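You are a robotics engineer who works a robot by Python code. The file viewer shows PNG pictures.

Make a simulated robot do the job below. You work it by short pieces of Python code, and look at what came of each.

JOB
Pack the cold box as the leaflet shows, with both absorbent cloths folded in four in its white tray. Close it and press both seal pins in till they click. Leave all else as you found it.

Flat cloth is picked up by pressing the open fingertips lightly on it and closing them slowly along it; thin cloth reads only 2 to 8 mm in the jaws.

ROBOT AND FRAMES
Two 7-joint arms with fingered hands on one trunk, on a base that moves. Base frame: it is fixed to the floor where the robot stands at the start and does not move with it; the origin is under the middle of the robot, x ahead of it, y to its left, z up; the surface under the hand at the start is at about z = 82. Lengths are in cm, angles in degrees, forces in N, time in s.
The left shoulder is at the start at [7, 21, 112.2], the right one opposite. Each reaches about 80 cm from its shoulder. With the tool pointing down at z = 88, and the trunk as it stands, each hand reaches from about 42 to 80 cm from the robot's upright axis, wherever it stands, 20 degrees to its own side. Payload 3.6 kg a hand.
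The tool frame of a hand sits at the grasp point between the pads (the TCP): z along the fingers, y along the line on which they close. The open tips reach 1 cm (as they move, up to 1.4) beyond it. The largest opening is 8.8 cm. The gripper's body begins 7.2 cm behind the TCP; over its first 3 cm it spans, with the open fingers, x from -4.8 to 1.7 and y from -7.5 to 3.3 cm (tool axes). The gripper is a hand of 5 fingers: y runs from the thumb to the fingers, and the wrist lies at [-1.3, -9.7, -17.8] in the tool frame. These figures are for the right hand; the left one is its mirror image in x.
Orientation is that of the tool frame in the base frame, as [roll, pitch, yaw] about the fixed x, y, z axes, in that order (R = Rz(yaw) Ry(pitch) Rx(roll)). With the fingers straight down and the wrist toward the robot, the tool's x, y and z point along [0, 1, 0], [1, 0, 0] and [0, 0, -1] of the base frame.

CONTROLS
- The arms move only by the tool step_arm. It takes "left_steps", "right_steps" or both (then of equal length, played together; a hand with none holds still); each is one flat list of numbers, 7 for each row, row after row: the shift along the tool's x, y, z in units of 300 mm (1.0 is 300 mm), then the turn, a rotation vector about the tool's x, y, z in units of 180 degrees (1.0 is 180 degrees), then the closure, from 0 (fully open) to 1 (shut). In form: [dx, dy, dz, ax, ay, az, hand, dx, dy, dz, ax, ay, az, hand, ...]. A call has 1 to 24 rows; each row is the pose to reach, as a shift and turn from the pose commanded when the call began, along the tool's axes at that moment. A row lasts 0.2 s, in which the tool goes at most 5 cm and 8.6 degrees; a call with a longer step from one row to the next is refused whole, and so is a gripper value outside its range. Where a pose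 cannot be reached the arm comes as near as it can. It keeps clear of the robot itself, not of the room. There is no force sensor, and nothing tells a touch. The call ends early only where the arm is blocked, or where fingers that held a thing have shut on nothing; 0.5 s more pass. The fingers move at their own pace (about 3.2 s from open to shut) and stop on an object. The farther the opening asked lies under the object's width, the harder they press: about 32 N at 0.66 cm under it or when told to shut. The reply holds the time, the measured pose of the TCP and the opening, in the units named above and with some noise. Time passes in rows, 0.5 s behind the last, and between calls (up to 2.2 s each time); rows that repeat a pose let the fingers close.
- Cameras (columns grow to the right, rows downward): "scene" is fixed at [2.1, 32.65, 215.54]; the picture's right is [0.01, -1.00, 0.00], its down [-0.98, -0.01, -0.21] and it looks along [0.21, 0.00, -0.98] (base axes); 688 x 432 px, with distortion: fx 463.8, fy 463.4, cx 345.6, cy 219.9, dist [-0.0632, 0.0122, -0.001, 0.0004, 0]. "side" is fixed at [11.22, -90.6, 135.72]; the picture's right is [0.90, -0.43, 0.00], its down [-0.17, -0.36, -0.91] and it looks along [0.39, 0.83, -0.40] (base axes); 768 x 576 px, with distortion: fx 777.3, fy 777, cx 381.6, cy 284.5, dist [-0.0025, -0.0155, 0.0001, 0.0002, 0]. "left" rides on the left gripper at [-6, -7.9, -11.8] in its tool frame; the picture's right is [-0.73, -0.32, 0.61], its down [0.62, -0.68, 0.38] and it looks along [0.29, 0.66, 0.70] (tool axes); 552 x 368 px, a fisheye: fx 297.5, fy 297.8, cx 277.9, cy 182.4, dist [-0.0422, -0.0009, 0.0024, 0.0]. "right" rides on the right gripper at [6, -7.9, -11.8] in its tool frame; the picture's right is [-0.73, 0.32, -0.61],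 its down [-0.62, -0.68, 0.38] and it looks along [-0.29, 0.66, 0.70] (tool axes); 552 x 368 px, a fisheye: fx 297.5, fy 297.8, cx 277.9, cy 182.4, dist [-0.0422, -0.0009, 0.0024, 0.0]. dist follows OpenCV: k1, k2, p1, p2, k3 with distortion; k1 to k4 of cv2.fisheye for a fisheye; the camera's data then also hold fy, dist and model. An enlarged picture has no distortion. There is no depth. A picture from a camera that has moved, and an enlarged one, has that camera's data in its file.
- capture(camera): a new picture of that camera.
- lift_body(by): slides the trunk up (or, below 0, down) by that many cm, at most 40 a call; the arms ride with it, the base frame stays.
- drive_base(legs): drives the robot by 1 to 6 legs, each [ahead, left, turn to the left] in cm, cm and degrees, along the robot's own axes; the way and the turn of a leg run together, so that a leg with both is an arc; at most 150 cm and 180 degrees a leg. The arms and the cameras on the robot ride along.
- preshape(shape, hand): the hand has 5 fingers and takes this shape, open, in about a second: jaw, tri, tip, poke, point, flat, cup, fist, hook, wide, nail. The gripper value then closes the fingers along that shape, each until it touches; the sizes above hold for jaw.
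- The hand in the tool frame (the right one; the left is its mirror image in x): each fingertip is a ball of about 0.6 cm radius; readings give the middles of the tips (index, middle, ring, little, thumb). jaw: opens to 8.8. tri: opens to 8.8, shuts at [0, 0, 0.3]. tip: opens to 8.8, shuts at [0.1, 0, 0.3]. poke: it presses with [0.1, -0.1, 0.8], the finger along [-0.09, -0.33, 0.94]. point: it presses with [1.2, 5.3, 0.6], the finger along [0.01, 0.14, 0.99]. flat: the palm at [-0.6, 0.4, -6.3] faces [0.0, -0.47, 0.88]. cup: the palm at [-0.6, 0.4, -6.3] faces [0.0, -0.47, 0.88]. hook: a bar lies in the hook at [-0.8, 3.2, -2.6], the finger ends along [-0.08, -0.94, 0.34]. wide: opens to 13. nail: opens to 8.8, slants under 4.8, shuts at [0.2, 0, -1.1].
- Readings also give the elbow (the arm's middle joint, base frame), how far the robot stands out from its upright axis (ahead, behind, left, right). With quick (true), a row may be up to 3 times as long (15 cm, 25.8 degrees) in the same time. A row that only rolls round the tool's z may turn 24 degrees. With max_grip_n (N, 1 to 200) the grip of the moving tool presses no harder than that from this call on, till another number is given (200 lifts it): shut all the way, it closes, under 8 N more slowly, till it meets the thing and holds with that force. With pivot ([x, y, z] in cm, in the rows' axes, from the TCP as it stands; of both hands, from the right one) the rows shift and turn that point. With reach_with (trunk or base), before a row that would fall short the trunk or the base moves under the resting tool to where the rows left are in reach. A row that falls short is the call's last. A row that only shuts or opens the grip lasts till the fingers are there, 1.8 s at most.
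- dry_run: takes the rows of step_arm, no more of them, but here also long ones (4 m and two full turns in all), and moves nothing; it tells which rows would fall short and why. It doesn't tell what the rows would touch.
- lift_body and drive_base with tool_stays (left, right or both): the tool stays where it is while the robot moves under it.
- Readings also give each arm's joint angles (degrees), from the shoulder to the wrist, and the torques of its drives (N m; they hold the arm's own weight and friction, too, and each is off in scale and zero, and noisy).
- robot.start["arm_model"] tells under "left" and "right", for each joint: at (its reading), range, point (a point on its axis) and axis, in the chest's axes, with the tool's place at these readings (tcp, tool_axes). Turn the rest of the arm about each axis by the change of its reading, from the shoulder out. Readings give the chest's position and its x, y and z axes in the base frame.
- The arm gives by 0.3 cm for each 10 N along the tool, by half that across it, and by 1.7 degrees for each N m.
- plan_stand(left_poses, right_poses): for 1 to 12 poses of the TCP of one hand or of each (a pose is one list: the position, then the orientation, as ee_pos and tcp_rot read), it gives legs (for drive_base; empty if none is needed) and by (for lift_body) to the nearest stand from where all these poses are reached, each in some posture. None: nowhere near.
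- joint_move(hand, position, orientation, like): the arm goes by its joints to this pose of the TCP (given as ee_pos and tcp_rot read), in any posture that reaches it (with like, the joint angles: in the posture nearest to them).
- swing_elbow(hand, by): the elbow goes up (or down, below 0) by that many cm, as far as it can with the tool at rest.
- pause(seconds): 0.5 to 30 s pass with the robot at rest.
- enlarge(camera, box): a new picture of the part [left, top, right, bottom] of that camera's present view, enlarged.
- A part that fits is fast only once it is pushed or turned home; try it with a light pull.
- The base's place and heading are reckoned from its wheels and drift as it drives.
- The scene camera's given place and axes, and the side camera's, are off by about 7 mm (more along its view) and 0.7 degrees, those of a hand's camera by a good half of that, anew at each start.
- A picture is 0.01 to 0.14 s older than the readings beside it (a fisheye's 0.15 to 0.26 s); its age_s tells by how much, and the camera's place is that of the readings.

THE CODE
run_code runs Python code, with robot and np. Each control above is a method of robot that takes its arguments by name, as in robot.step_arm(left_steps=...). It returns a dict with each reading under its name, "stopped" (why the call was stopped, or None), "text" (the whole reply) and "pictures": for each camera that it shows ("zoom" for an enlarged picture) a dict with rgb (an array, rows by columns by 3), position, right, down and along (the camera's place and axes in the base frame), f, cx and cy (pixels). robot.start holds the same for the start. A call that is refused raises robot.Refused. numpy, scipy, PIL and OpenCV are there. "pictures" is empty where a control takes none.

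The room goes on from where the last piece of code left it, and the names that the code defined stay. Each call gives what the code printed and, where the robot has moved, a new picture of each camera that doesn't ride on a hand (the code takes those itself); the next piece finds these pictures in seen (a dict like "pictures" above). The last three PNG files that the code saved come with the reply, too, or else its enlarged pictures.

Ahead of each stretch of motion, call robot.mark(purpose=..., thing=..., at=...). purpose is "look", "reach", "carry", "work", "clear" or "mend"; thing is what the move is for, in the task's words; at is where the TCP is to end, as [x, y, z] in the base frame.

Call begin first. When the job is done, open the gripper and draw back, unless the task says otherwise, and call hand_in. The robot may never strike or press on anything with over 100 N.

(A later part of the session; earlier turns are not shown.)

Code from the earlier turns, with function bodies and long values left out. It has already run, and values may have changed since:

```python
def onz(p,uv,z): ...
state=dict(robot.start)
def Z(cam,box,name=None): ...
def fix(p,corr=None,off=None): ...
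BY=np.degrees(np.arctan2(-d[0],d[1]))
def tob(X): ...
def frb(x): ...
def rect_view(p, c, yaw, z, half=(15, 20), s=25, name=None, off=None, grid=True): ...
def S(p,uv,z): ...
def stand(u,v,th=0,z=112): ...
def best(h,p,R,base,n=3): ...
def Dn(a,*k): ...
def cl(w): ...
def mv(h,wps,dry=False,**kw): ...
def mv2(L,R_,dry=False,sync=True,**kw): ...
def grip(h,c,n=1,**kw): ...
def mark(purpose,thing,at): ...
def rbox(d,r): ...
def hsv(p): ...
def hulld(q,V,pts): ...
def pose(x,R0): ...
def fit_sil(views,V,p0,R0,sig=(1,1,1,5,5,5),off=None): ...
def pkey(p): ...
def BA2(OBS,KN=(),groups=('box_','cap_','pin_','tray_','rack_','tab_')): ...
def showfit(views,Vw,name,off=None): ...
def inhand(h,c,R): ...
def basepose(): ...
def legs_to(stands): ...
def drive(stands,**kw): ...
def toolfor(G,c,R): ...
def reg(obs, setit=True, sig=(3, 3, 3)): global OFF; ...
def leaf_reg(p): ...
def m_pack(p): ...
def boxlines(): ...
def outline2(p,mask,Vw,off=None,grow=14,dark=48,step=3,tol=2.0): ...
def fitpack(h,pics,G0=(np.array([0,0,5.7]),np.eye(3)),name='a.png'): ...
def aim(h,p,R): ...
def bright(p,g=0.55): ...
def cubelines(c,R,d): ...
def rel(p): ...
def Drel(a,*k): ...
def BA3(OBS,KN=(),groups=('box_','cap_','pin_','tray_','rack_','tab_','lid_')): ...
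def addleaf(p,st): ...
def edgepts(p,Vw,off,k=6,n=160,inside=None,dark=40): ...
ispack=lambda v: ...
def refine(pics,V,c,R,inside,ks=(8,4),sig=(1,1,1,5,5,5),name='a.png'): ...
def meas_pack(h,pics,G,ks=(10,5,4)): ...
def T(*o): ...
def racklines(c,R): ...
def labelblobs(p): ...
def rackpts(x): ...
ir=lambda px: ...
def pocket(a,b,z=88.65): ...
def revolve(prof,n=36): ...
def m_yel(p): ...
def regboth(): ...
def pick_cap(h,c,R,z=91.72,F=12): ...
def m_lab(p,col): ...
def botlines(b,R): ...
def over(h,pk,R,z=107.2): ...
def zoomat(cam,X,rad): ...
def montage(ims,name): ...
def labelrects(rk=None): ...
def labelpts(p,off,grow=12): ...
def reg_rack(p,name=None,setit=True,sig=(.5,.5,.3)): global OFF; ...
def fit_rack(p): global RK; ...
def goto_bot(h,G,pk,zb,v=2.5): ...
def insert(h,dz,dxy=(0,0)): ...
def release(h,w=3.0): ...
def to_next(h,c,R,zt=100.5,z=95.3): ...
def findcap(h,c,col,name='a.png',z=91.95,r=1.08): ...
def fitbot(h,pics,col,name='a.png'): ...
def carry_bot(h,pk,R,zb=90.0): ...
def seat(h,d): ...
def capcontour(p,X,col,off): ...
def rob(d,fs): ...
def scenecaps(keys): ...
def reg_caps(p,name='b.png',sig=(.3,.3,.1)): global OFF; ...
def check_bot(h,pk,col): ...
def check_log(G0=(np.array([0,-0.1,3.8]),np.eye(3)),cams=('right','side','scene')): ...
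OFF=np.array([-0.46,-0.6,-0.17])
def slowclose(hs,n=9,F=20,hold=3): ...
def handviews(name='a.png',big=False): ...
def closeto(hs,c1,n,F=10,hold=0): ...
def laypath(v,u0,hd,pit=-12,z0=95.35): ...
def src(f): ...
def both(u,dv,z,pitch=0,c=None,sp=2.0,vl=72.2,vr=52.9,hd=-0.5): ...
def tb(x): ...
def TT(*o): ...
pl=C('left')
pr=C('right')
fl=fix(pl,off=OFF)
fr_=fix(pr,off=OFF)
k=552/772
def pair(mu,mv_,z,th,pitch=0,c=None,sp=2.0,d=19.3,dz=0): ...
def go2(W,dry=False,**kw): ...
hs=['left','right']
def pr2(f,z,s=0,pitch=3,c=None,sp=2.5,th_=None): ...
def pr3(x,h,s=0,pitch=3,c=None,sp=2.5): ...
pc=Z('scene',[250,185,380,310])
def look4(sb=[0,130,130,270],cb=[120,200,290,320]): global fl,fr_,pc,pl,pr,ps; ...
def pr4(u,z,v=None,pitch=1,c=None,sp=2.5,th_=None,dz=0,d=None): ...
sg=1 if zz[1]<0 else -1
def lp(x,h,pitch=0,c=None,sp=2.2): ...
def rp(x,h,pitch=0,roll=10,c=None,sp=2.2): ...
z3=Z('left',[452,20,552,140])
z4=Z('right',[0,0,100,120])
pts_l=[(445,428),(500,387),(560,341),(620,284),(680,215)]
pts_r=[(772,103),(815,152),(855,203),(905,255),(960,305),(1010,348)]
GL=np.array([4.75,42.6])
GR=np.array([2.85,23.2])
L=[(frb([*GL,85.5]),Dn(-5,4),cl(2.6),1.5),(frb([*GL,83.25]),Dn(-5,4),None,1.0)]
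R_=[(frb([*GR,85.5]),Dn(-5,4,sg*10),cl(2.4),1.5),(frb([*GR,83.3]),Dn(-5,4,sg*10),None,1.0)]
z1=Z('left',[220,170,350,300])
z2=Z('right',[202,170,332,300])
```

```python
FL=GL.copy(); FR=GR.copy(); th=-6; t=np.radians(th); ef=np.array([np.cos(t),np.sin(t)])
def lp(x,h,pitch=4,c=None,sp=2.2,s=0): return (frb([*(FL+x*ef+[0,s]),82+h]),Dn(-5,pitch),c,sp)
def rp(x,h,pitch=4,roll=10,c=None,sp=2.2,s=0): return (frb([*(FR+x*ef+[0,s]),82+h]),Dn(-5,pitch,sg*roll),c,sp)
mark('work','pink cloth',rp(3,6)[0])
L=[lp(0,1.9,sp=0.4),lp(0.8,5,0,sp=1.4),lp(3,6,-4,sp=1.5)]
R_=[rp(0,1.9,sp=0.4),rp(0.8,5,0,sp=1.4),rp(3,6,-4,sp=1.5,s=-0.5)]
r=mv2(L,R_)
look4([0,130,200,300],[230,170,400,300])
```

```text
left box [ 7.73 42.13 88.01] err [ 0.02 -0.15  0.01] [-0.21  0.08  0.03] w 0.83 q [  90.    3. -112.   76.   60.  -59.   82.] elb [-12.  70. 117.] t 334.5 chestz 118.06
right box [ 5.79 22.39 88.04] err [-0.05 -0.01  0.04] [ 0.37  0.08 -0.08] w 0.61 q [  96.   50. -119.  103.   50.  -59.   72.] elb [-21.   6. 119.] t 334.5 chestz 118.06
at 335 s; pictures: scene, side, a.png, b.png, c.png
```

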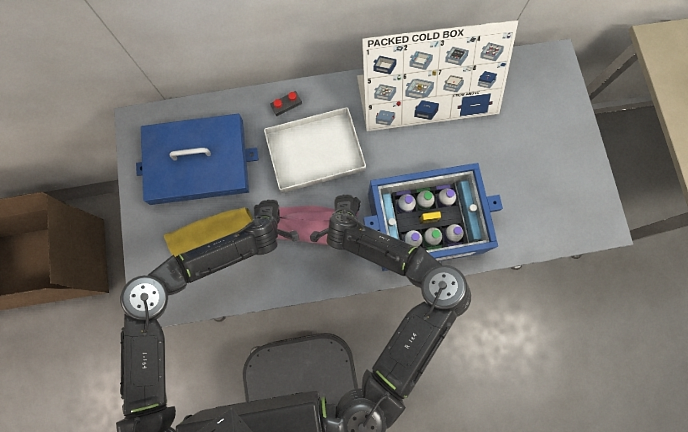

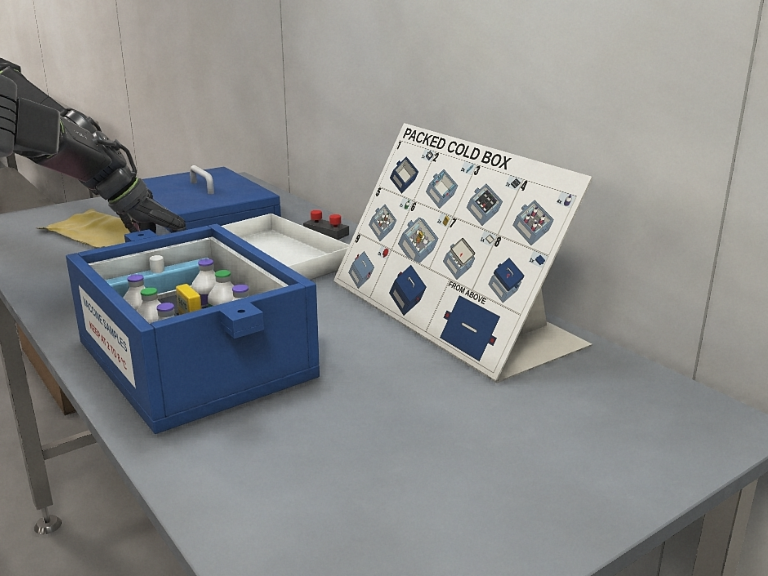

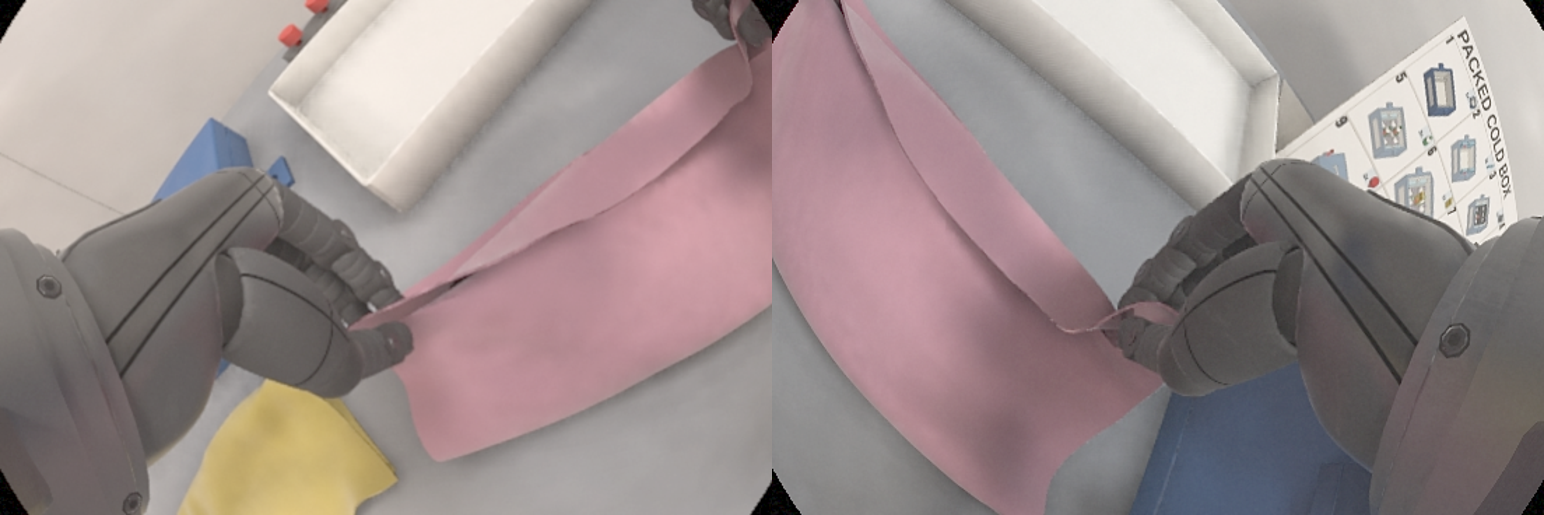

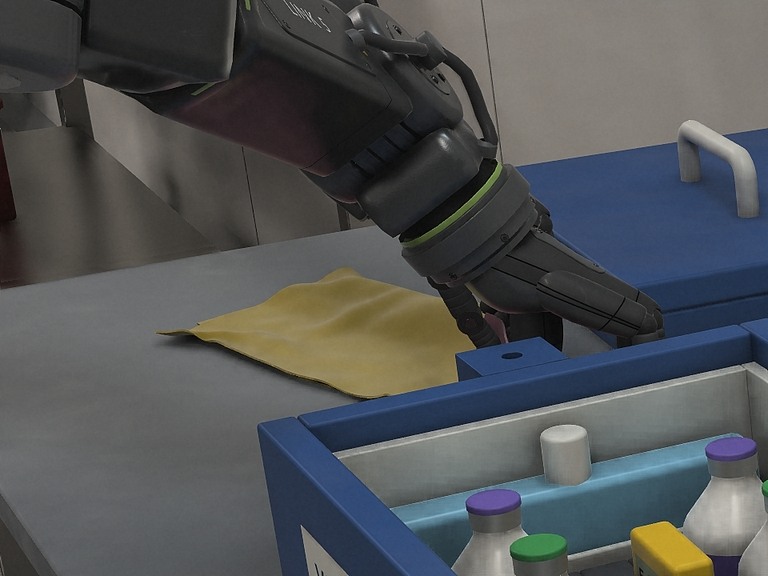

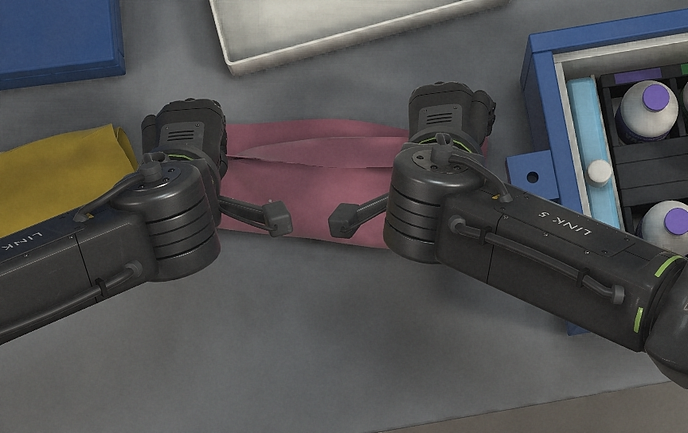

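```python
for uv in [(228,124),(290,121),(345,119),(408,130),(489,139)]: print('hem',tb(S(pc,uv,82.2)))
for uv in [(222,228),(300,238),(385,248)]: print('spine',tb(S(pc,uv,83)))
print('spine L',tb(onz(fl,(440*k,461*k),83)), 'spine R',tb(onz(fr_,((1000-772)*k,490*k),83)))
print('flap edge mid',TT((pl,(590*k,216*k)),(pc,(320,166))))
z1=Z('left',[230,100,480,350]); z2=Z('right',[72,100,322,350])
montage([bright(z1,.8)['rgb'],bright(z2,.8)['rgb']],'b.png')
Z('scene',[270,185,370,260],'c.png')
```

```text
hem [12.  41.4 82.2]
hem [11.3 35.9 82.2]
hem [10.7 31.  82.2]
hem [ 8.7 25.7 82.2]
hem [ 6.7 18.7 82.2]
spine [ 2.6 43.2 83. ]
spine [ 0.6 36.6 83. ]
spine [-1.6 29.4 83. ]
spine L [ 3.5 45.5 83. ] spine R [-1.9 22.3 83. ]
flap edge mid (array([ 5.9, 33.8, 87.1]), array([0.17, 0.17]))
at 335 s; pictures: b.png, c.png
```

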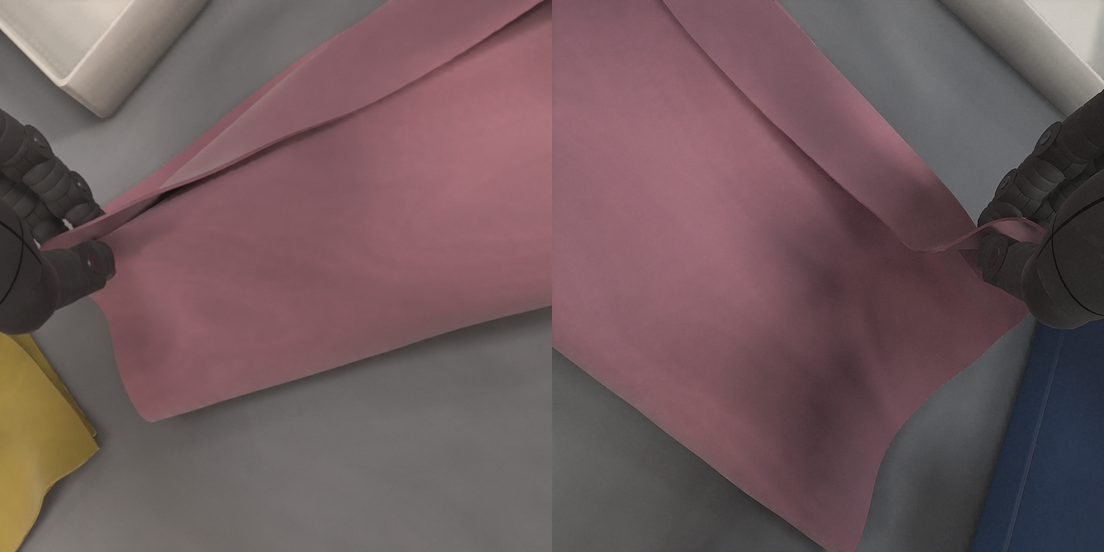

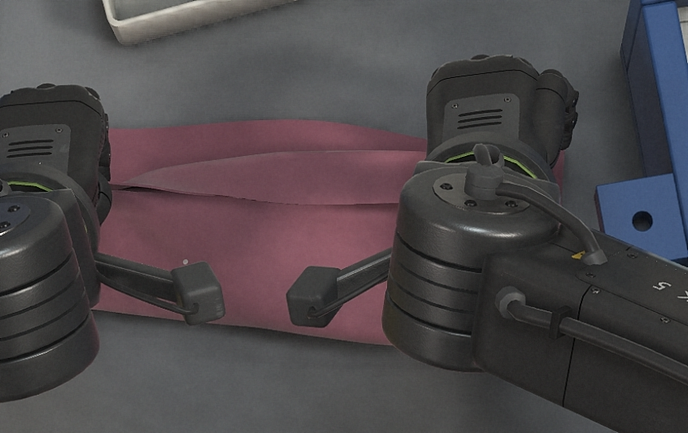

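```python
mark('mend','pink cloth',frb([4,42.5,87]))
L=[(frb([0.6,42.4,86.6]),Dn(-5,-4),None,2),(frb([2.8,42.5,84.6]),Dn(-5,0),None,1.5),(frb([4.2,42.5,83.7]),Dn(-5,0),None,1.2)]
R_=[(frb([3.6,22.9,87.0]),Dn(-5,-4,sg*10),None,2),(frb([5.0,22.6,86.0]),Dn(-5,-6,sg*10),None,1.5),(frb([5.8,22.4,85.2]),Dn(-5,-8,sg*10),None,1.2)]
r=mv2(L,R_)
r=mv('left',[(frb([4.2,42.5,83.9]),None,cl(1.8),0.3),(frb([4.0,42.5,84.6]),None,cl(3.4),0.4),(frb([3.0,42.5,88]),None,cl(3.6),2)])
look4([0,130,200,300],[250,175,380,275])
z1=Z('left',[230,100,500,368]); z2=Z('right',[0,0,300,300])
montage([bright(z1,.8)['rgb'],bright(z2,.8)['rgb']],'b.png')
```

```text
left box [ 4.21 42.36 83.73] err [ 0.04 -0.14  0.03] [0.08 0.21 0.03] w 0.83 q [  86.    4. -116.   84.   47.  -61.   96.] elb [-12.  70. 115.] t 336.8 chestz 117.94
right box [ 5.8  22.42 85.16] err [ 0.    0.02 -0.04] [ 0.21 -0.09 -0.06] w 0.61 q [  94.   48. -121.   98.   54.  -56.   70.] elb [-20.   8. 118.] t 336.8 chestz 117.94
left box [ 3.01 42.39 87.94] err [ 0.03 -0.11 -0.06] [0.09 0.11 0.13] w 3.46 q [  92.    6. -114.   91.   50.  -65.   97.] elb [-12.  71. 118.] t 338.5 chestz 117.88
at 339 s; pictures: scene, side, a.png, c.png, b.png
```

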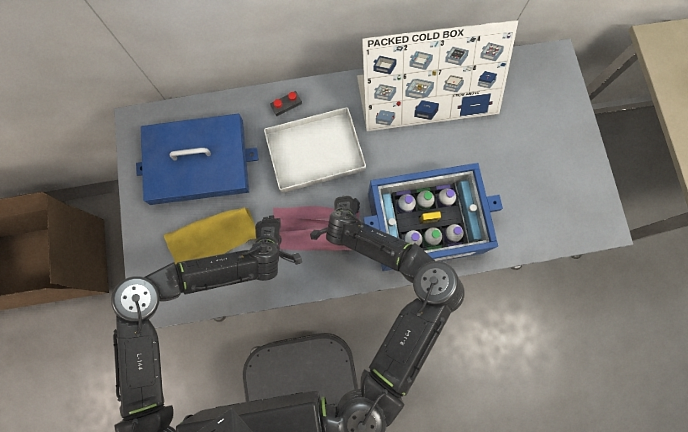

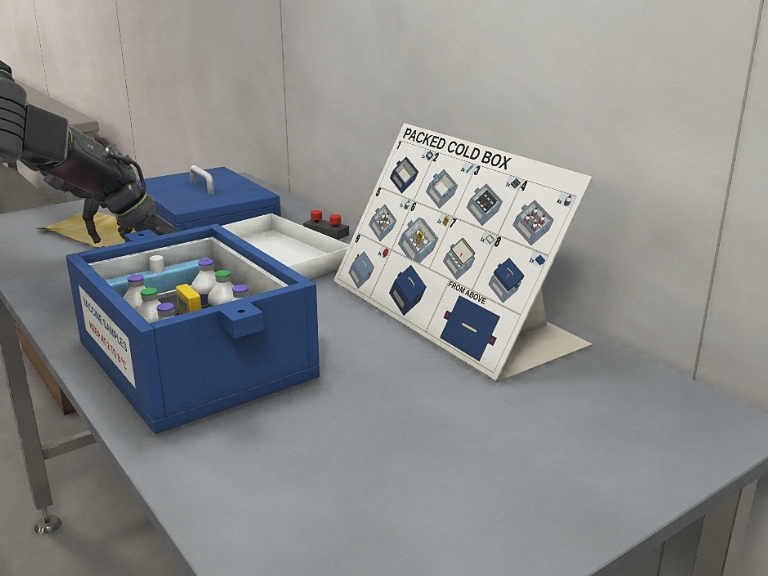

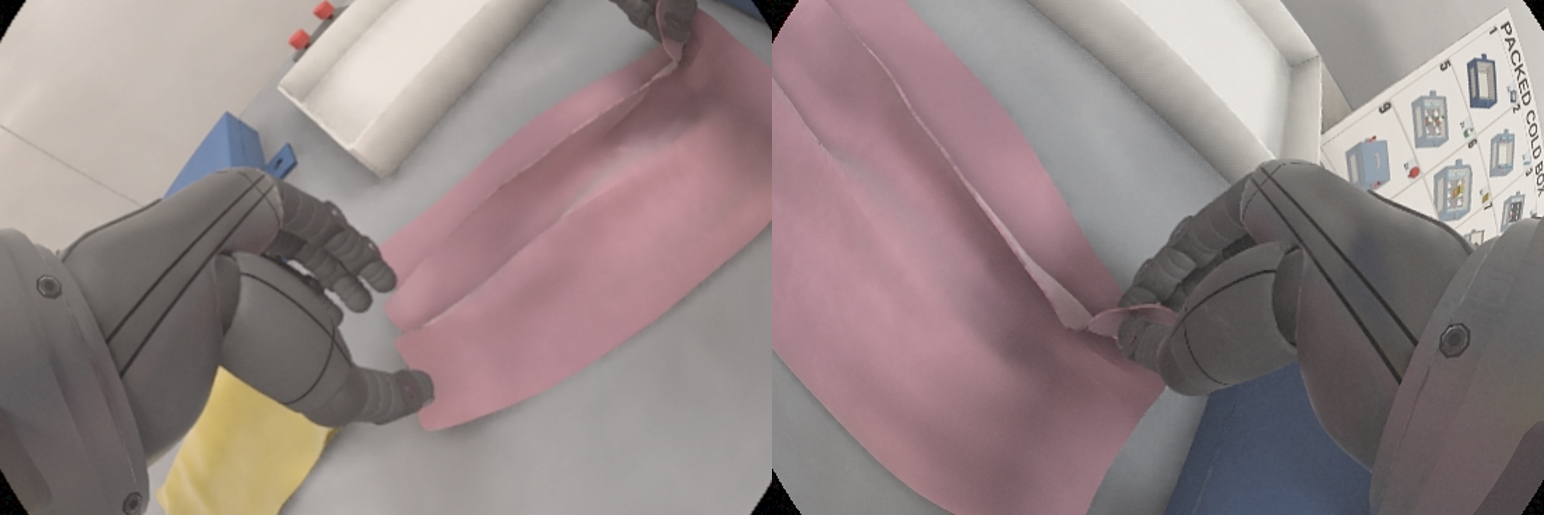

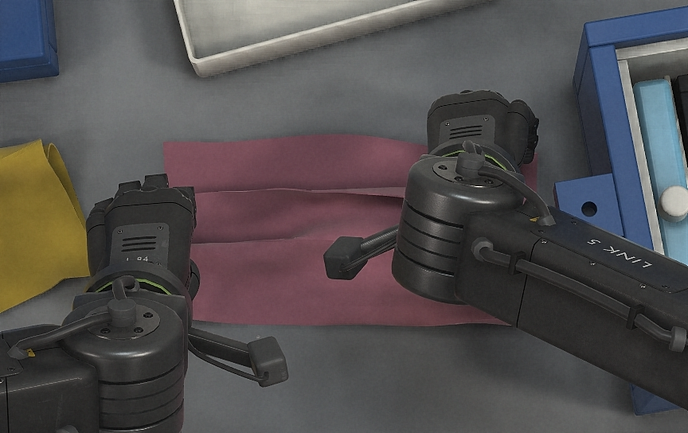

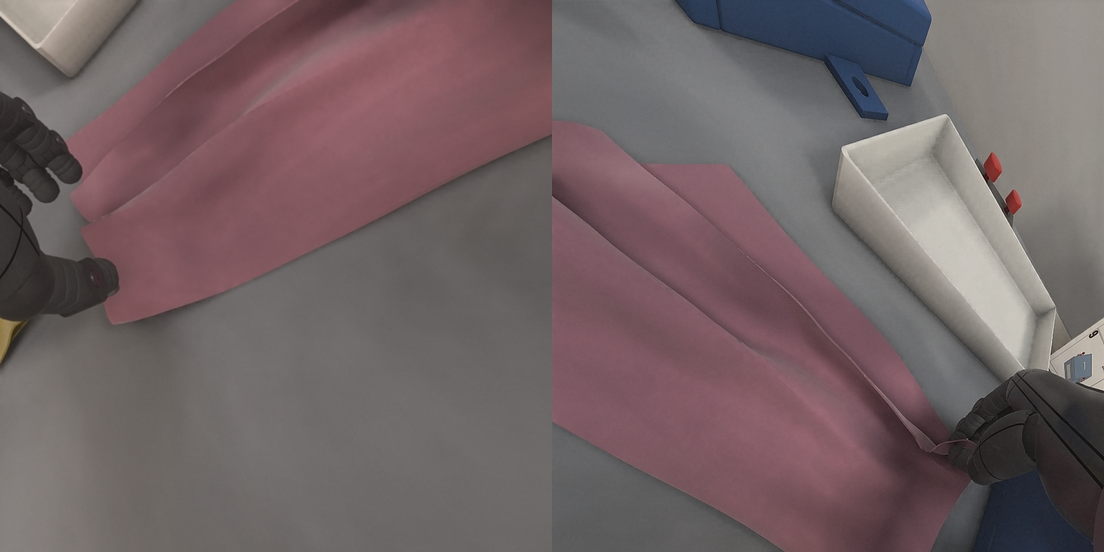

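```python
def linez(p1,pts1,p2,pts2,zs):
    for z in zs:
        A=np.array([tob(onz(fix(p1,off=OFF),q,z))[:2] for q in pts1]); B=np.array([tob(onz(fix(p2,off=OFF),q,z))[:2] for q in pts2])
        print(z,np.round(A,1).tolist(),np.round(B,1).tolist())
print('edge'); linez(z1,[(80,185),(120,143),(160,105),(210,62)],pc,[(196,192),(240,191),(280,189),(340,193)],(83,83.5,84,84.5,85))
print('edge r'); linez(z2,[(48,128),(100,168),(150,213),(198,257)],pc,[(196,192)],(83,83.5,84,84.5,85))
print('ridge'); linez(z1,[(85,226),(130,198),(200,148),(250,112)],pc,[(194,243),(240,241),(290,238)],(83,83.5,84,84.5))
print('hem',[tb(S(pc,q,82.2)).tolist() for q in [(164,141),(240,141),(320,135),(420,145)]],'spine',[tb(S(pc,q,82.8)).tolist() for q in [(195,320),(300,325),(500,324)]], tb(onz(fix(z1,off=OFF),(112,323),82.8)))
z3=Z('left',[240,160,340,290],'a.png')
```

```text
edge
83 [[8.1, 43.4], [8.4, 40.0], [8.4, 36.9], [8.2, 33.6]] [[8.1, 41.6], [7.7, 38.7], [7.4, 36.0], [6.4, 32.0]]
83.5 [[7.7, 43.2], [7.9, 39.9], [8.0, 36.9], [7.8, 33.7]] [[8.0, 41.6], [7.6, 38.6], [7.3, 35.9], [6.3, 32.0]]
84 [[7.3, 43.0], [7.5, 39.8], [7.5, 36.9], [7.3, 33.8]] [[7.9, 41.5], [7.5, 38.6], [7.2, 35.9], [6.2, 32.0]]
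84.5 [[6.9, 42.8], [7.1, 39.7], [7.1, 36.9], [6.9, 33.9]] [[7.8, 41.5], [7.4, 38.5], [7.0, 35.9], [6.1, 32.0]]
85 [[6.5, 42.6], [6.7, 39.6], [6.7, 36.9], [6.5, 34.0]] [[7.7, 41.4], [7.2, 38.5], [6.9, 35.9], [6.0, 31.9]]
edge r
83 [[8.2, 43.7], [8.4, 42.3], [8.3, 40.5], [8.2, 38.4]] [[8.1, 41.6]]
83.5 [[8.0, 43.3], [8.1, 41.9], [8.0, 40.1], [7.9, 38.1]] [[8.0, 41.6]]
84 [[7.7, 42.8], [7.8, 41.5], [7.7, 39.8], [7.6, 37.8]] [[7.9, 41.5]]
84.5 [[7.4, 42.3], [7.5, 41.0], [7.4, 39.4], [7.3, 37.5]] [[7.8, 41.5]]
85 [[7.1, 41.8], [7.2, 40.6], [7.2, 39.0], [7.0, 37.2]] [[7.7, 41.4]]
ridge
83 [[5.8, 44.3], [5.2, 41.3], [4.7, 37.0], [4.4, 34.3]] [[4.7, 42.2], [4.3, 39.2], [3.9, 35.8]]
83.5 [[5.4, 44.1], [4.9, 41.2], [4.4, 37.0], [4.1, 34.3]] [[4.6, 42.2], [4.2, 39.1], [3.8, 35.8]]
84 [[5.1, 43.8], [4.6, 41.0], [4.1, 37.0], [3.8, 34.4]] [[4.5, 42.1], [4.1, 39.1], [3.7, 35.7]]
84.5 [[4.8, 43.6], [4.2, 40.9], [3.8, 37.0], [3.5, 34.5]] [[4.4, 42.1], [4.0, 39.0], [3.6, 35.7]]
hem [[12.2, 43.3, 82.2], [11.4, 38.2, 82.2], [10.8, 32.7, 82.2], [9.0, 26.1, 82.2]] spine [[-0.5, 42.9, 82.8], [-2.0, 36.0, 82.8], [-4.2, 22.8, 82.8]] [ 0.8 45.5 82.8]
at 339 s; pictures: a.png
```

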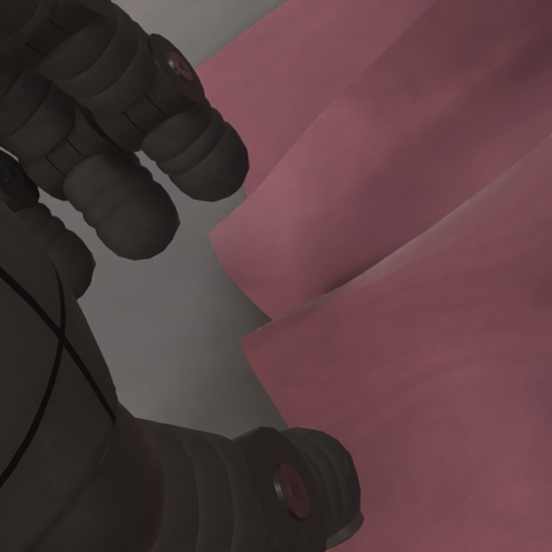

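```python
GL=np.array([7.45,39.4])
mark('mend','pink cloth',frb([*GL,83.45]))
r=mv('left',[(frb([*GL,85.8]),Dn(-8,0),cl(2.5),1.8),(frb([*GL,83.45]),Dn(-8,0),None,1.0)],max_grip_n=10)
r=closeto(['left'],cl(1.6),1,F=10)
r=grip('left',cl(0.3),max_grip_n=8)
look4([0,130,200,300],[250,175,380,275])
z1=Z('left',[220,150,370,300]); z2=Z('right',[0,0,150,150])
montage([bright(z1,.8)['rgb'],bright(z2,.8)['rgb']],'b.png')
```

```text
left box [ 7.49 39.3  83.41] err [ 0.06 -0.09 -0.04] [0.09 0.2  0.03] w 2.52 q [  82.   -2. -112.   70.   50.  -57.   84.] elb [-13.  67. 113.] t 340.5 chestz 117.93
left box [ 7.51 39.3  83.41] err [ 0.08 -0.08 -0.04] [0.09 0.2  0.03] w 1.69 q [  82.   -2. -112.   70.   49.  -57.   84.] elb [-13.  67. 113.] t 341.7 chestz 117.93
left [[-0.44, 1.31, 0.32], [0.89, 1.44, 0.31], [2.27, 1.25, -0.05], [-0.02, -1.14, 0.23]]
left box [ 7.5  39.3  83.41] err [ 0.07 -0.08 -0.04] [0.09 0.2  0.03] w 0.29 q [  82.   -2. -112.   70.   50.  -57.   84.] elb [-13.  67. 113.] t 343.0 chestz 117.93
at 343 s; pictures: scene, side, a.png, c.png, b.png
```

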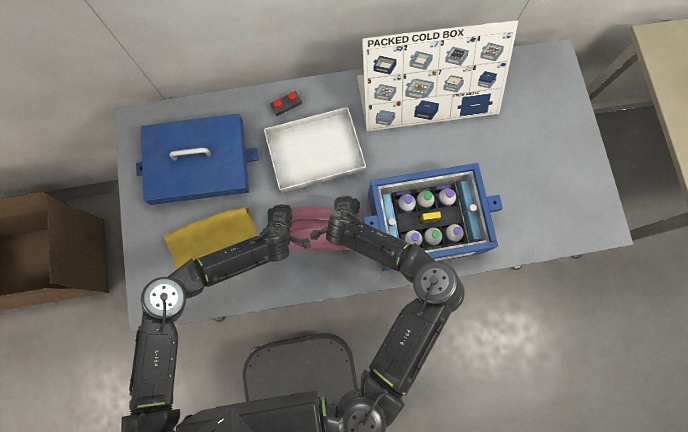

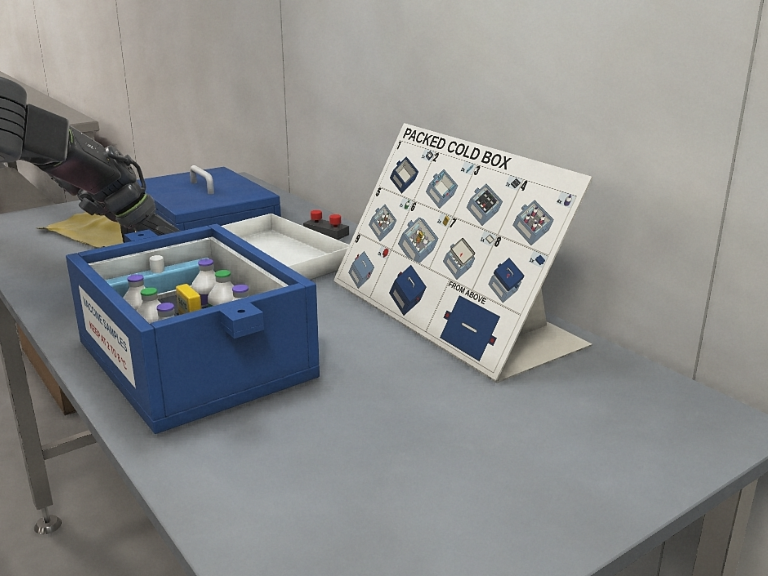

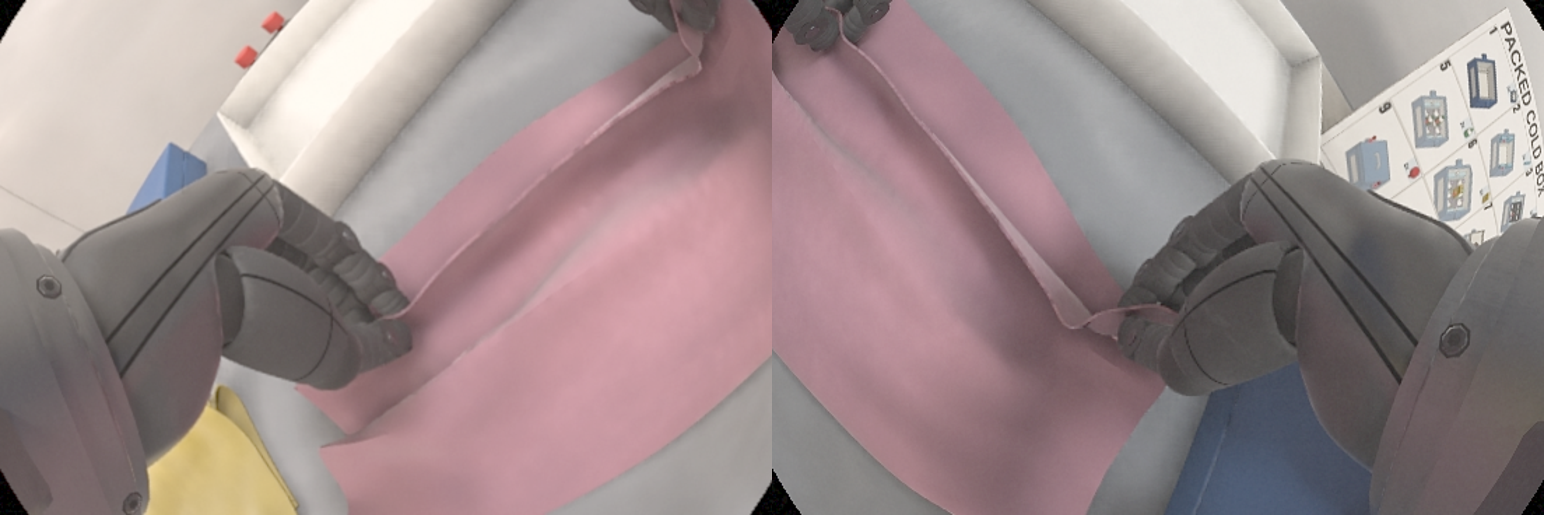

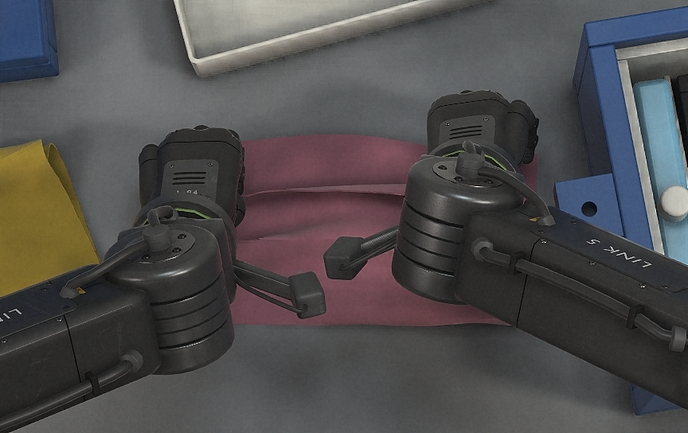

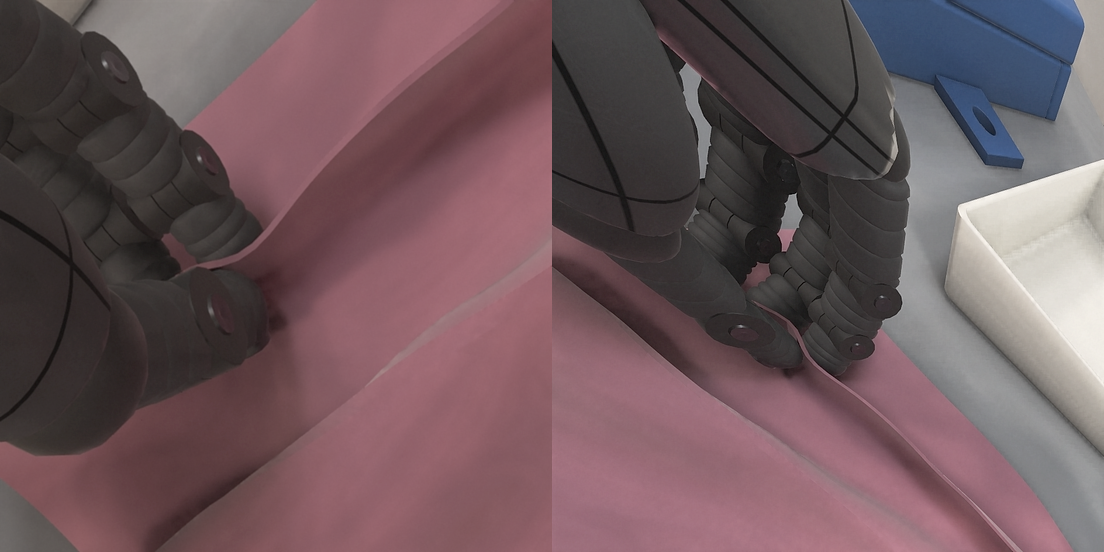

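```python
mark('work','pink cloth',frb([11.7,38.9,83.5]))
L=[(frb([8.5,39.3,84.6]),Dn(-10,-4),None,1.0),(frb([11.2,39.0,84.4]),Dn(-12,-10),None,1.2),(frb([11.8,38.9,83.6]),Dn(-12,-10),None,0.8)]
R_=[(frb([6.2,22.3,85.1]),Dn(-7,-8,sg*10),None,1.0),(frb([7.2,22.1,84.4]),Dn(-10,-10,sg*10),None,1.2),(frb([7.6,22.0,83.7]),Dn(-10,-10,sg*10),None,0.8)]
r=mv2(L,R_)
look4([0,130,200,300],[250,175,380,275])
```

```text
left box [11.88 38.77 83.57] err [ 0.1  -0.11 -0.03] [ 0.4  -0.01  0.03] w 0.0 q [ 75. -11. -95.  38.  62. -57.  47.] elb [-14.  62. 110.] t 345.6 chestz 118.02
right box [ 7.61 22.01 83.67] err [ 0.01  0.01 -0.03] [ 0.25 -0.14 -0.1 ] w 0.61 q [  91.   43. -120.   89.   58.  -56.   69.] elb [-18.   9. 117.] t 345.6 chestz 118.02
at 346 s; pictures: scene, side, a.png, b.png, c.png
```

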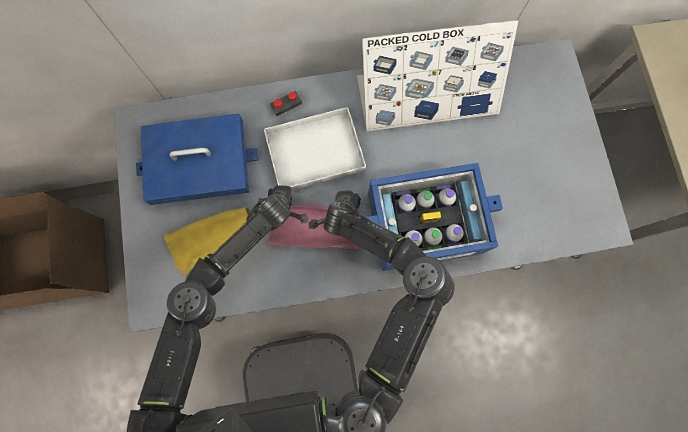

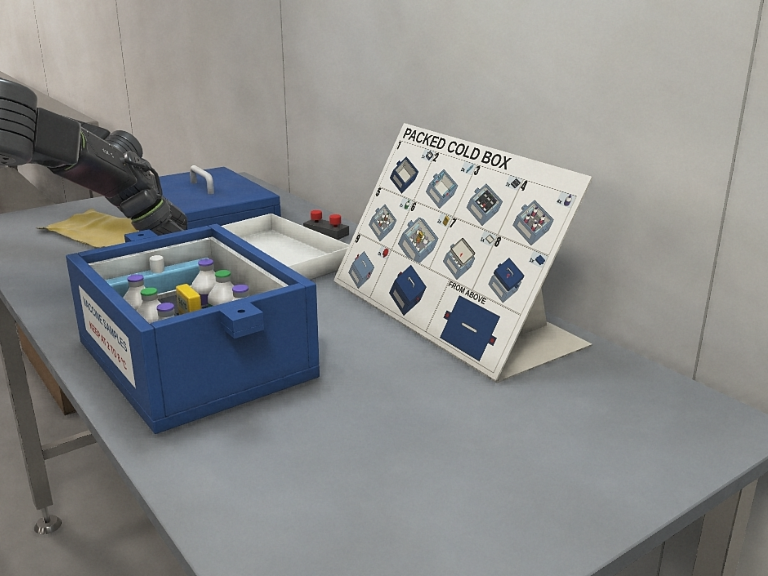

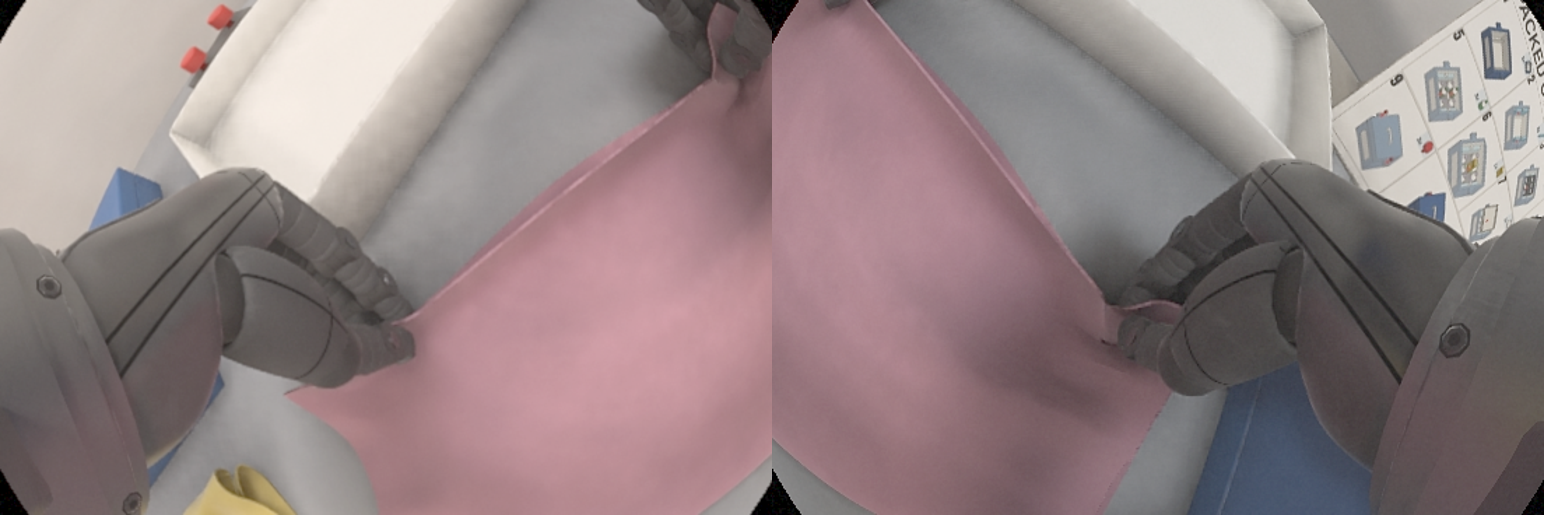

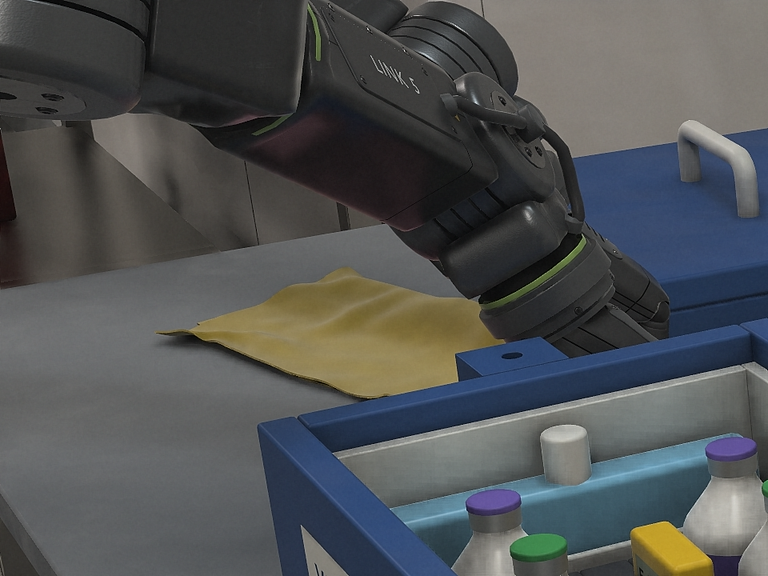

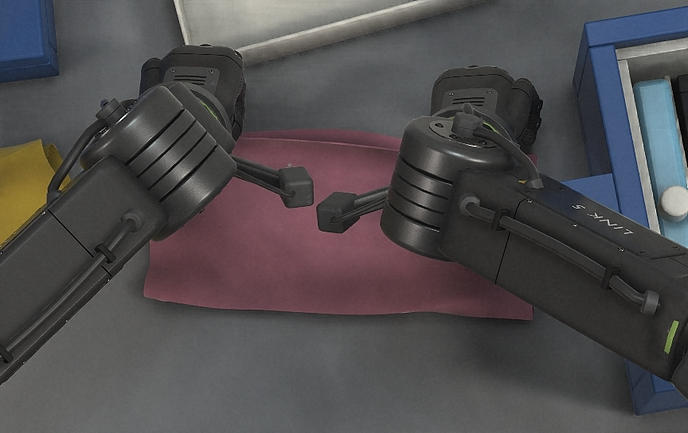

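```python
mark('clear','pink cloth',frb([6,39,96]))
L=[(frb([11.4,38.9,83.9]),Dn(-12,-4),cl(1.7),0.3),(frb([11.0,39.0,85.5]),Dn(-12,0),cl(2.0),0.8),(frb([9,40.5,90]),Dn(-10,0),cl(2.6),2),(frb([5,43,96]),Dn(-10,0),cl(4.5),3)]
R_=[(frb([8.3,22.0,83.7]),Dn(-10,-4,sg*10),cl(1.9),0.3),(frb([10.0,21.8,83.6]),Dn(-10,0,sg*10),cl(2.6),0.8),(frb([9.5,23.5,90]),Dn(-5,0,sg*10),cl(3.2),2),(frb([5,26,97]),Dn(0,0,sg*3),cl(4.5),3)]
r=mv2(L,R_)
look4([0,130,200,300],[250,175,380,275])
c0=frb([4,32,82.4])
a=rect_view(pl,c0,BY,82.4,(11,17),22,off=OFF); b=rect_view(pr,c0,BY,82.4,(11,17),22,off=OFF)
montage([a,b],'b.png')
```

```text
left box [ 4.96 42.91 95.98] err [-0.02 -0.1  -0.02] [ 0.2  -0.1  -0.17] w 4.32 q [  92.   12. -100.   93.   54.  -71.   79.] elb [-12.  74. 118.] t 348.6 chestz 117.93
right box [ 4.97 25.94 97.01] err [-0.02 -0.06  0.01] [-0.1  -0.02 -0.17] w 4.28 q [ 107.   55. -116.  112.   57.  -60.   69.] elb [-23.   5. 122.] t 348.6 chestz 117.93
at 349 s; pictures: scene, side, a.png, c.png, b.png
```

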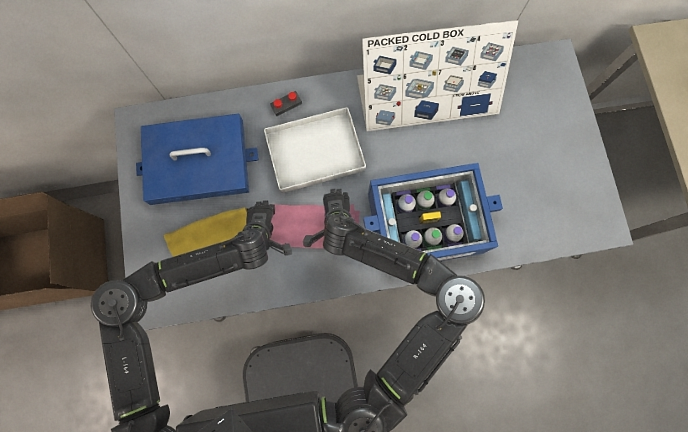

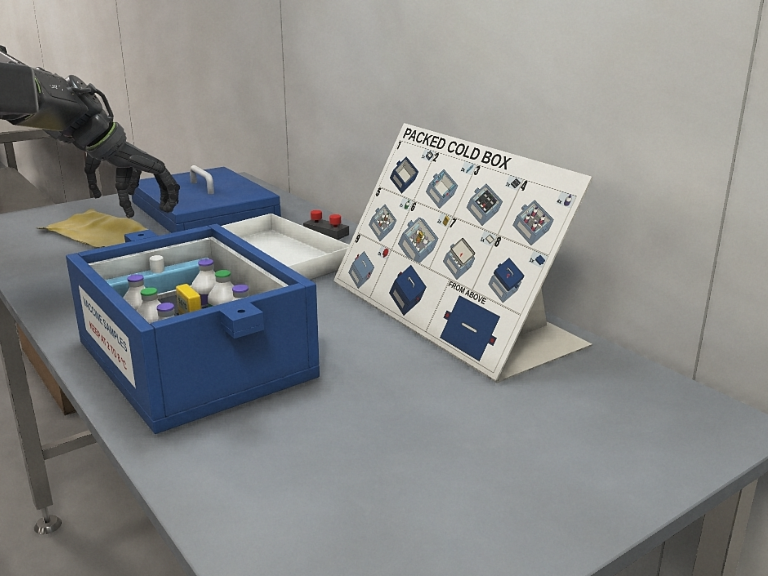

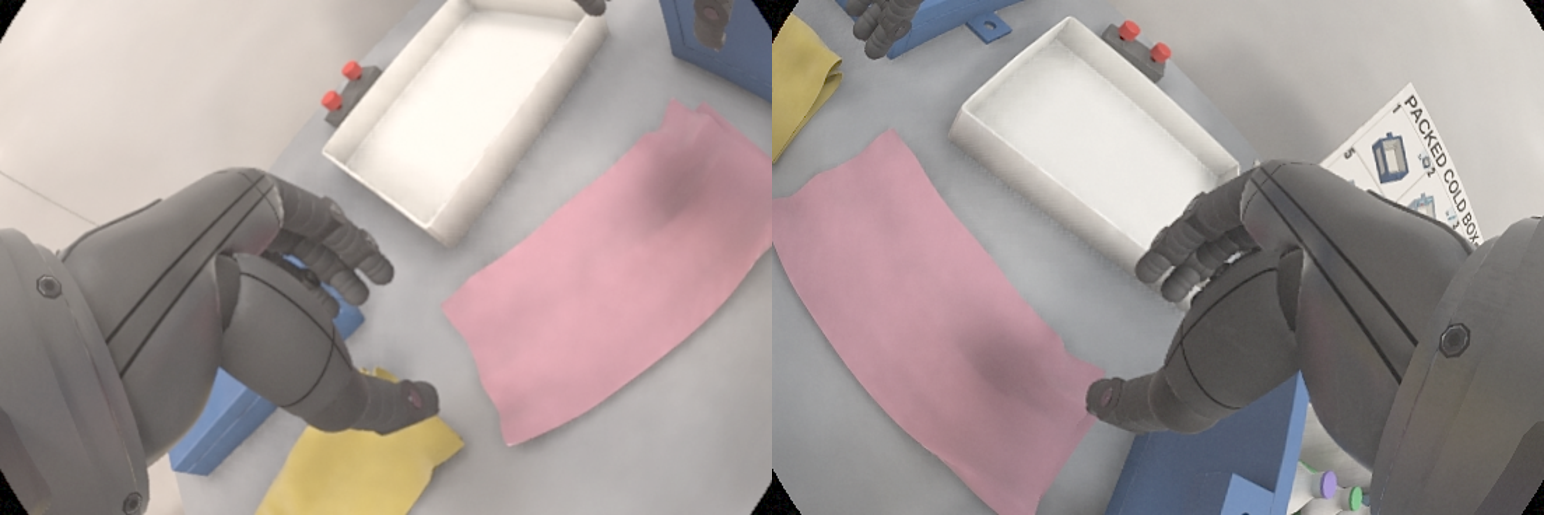

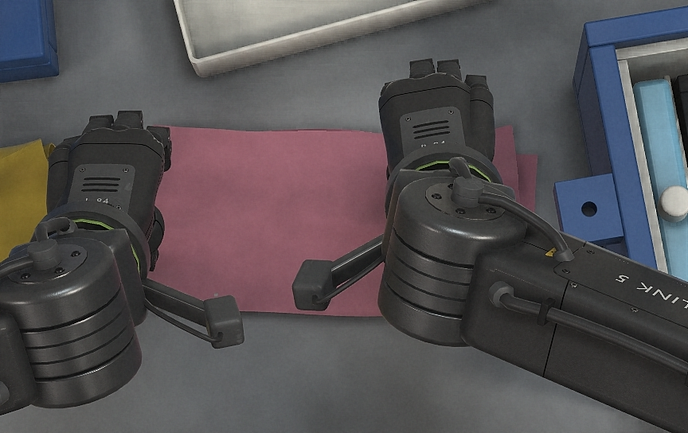

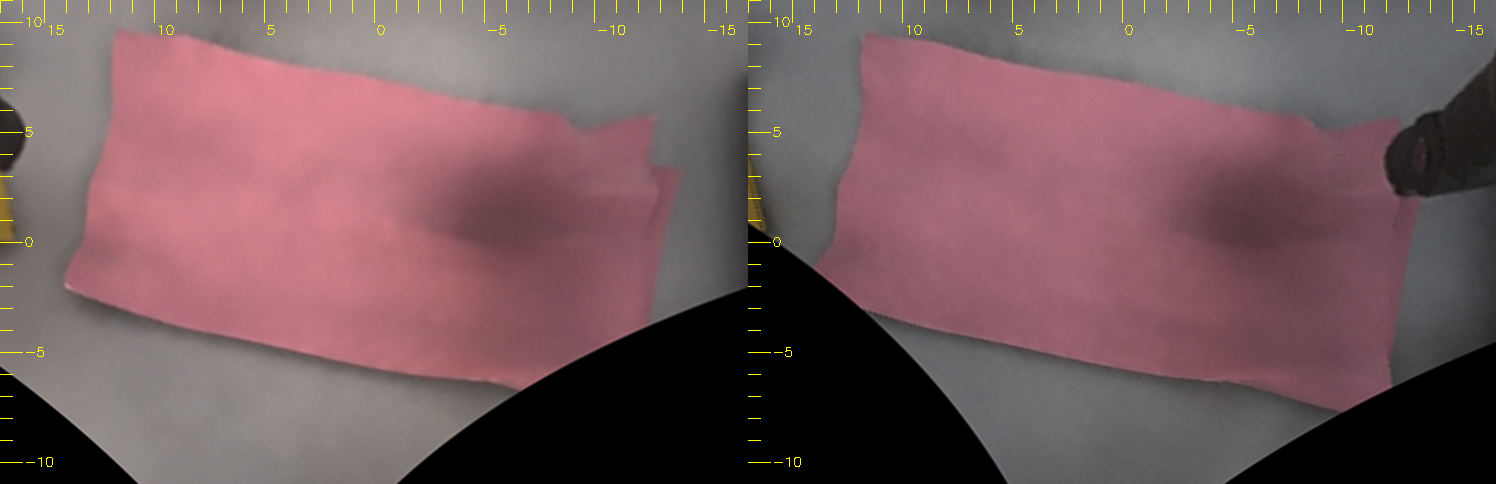

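```python
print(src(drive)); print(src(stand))
poses=[('right',[5.2,32,83.2],79.5,0),('right',[6,30,99],60,0),('right',[13,21,96],6,0),('right',[31,22.6,84.2],6,-10),
       ('left',[6.3,62.3,83.2],-75.5,0),('left',[6,60,99],-60,0),('left',[11,33,96],6,0),('left',[30,35,84.2],6,-10),
       ('left',[26.1,41.2,85.3],-84,0),('right',[28.8,15.6,85.3],96,0),('left',[26.1,41.2,102],-84,0),('right',[28.8,15.6,102],96,0)]
for st in [(-51,49.4,0,118),(-36,36,0,118),(-33,36,0,118),(-30,36,0,118),(-33,31,0,118),(-30,31,0,118),(-33,33,0,122),(-33,33,0,114)]:
    print(st,[round(float(best(h,frb(p),Dn(a,pt),stand(*st),1)[0])) for h,p,a,pt in poses])
```

```text
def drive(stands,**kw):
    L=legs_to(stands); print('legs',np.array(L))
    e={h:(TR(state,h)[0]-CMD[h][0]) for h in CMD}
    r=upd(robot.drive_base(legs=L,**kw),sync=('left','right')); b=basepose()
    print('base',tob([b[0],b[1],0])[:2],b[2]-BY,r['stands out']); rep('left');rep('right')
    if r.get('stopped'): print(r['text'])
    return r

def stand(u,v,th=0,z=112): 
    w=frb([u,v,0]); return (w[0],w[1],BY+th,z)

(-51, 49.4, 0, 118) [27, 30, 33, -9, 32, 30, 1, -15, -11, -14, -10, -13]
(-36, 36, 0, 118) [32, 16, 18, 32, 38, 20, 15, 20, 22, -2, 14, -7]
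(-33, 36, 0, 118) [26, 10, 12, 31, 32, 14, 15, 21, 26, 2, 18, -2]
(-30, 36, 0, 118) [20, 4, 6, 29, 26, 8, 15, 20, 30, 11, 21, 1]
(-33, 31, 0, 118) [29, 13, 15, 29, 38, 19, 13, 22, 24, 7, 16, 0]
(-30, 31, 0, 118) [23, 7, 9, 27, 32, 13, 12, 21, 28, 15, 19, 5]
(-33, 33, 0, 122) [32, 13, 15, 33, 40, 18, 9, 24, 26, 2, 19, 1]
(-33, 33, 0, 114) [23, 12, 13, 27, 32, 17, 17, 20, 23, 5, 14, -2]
at 349 s; pictures: none, as the robot has not moved
```

```python
pz=fix(Z('side',[0,130,200,300]))
def onv(p,uv,v):
    a=tob(onz(p,uv,82)); b=tob(onz(p,uv,100)); t=(v-a[1])/(b[1]-a[1]); return np.round(a+t*(b-a)-[-1.8,0,83.2],1)
for q in [(262,418),(226,392),(190,352),(172,355),(100,295),(100,250),(0,246)]:
    print(q,onv(pz,q,25)[[0,2]],onv(pz,q,21)[[0,2]])
poses=[('left',[5.2,32,83.2],-100.5,0),('left',[6,30,99],-60,0),('left',[13,21,96],6,0),('left',[31,22.6,84.2],6,-10)]
for st in [(-30,31,0,118),(-30,28,0,118),(-28,28,0,118)]:
    print(st,[round(float(best(h,frb(p),Dn(a,pt),stand(*st),1)[0])) for h,p,a,pt in poses])
```

```text
(262, 418) [-7.4  9.4] [-8.3 10.9]
(226, 392) [-8.7 11. ] [-9.6 12.4]
(190, 352) [-10.   13.2] [-10.8  14.5]
(172, 355) [-10.7  13.2] [-11.5  14.5]
(100, 295) [-13.2  16.5] [-13.9  17.7]
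(100, 250) [-12.8  18.5] [-13.6  19.6]
(0, 246) [-16.7  19.4] [-17.3  20.5]
(-30, 31, 0, 118) [29, 9, 12, 15]
(-30, 28, 0, 118) [27, 6, 14, 19]
(-28, 28, 0, 118) [23, 2, 14, 18]
at 349 s; pictures: 689_zoom.png
```

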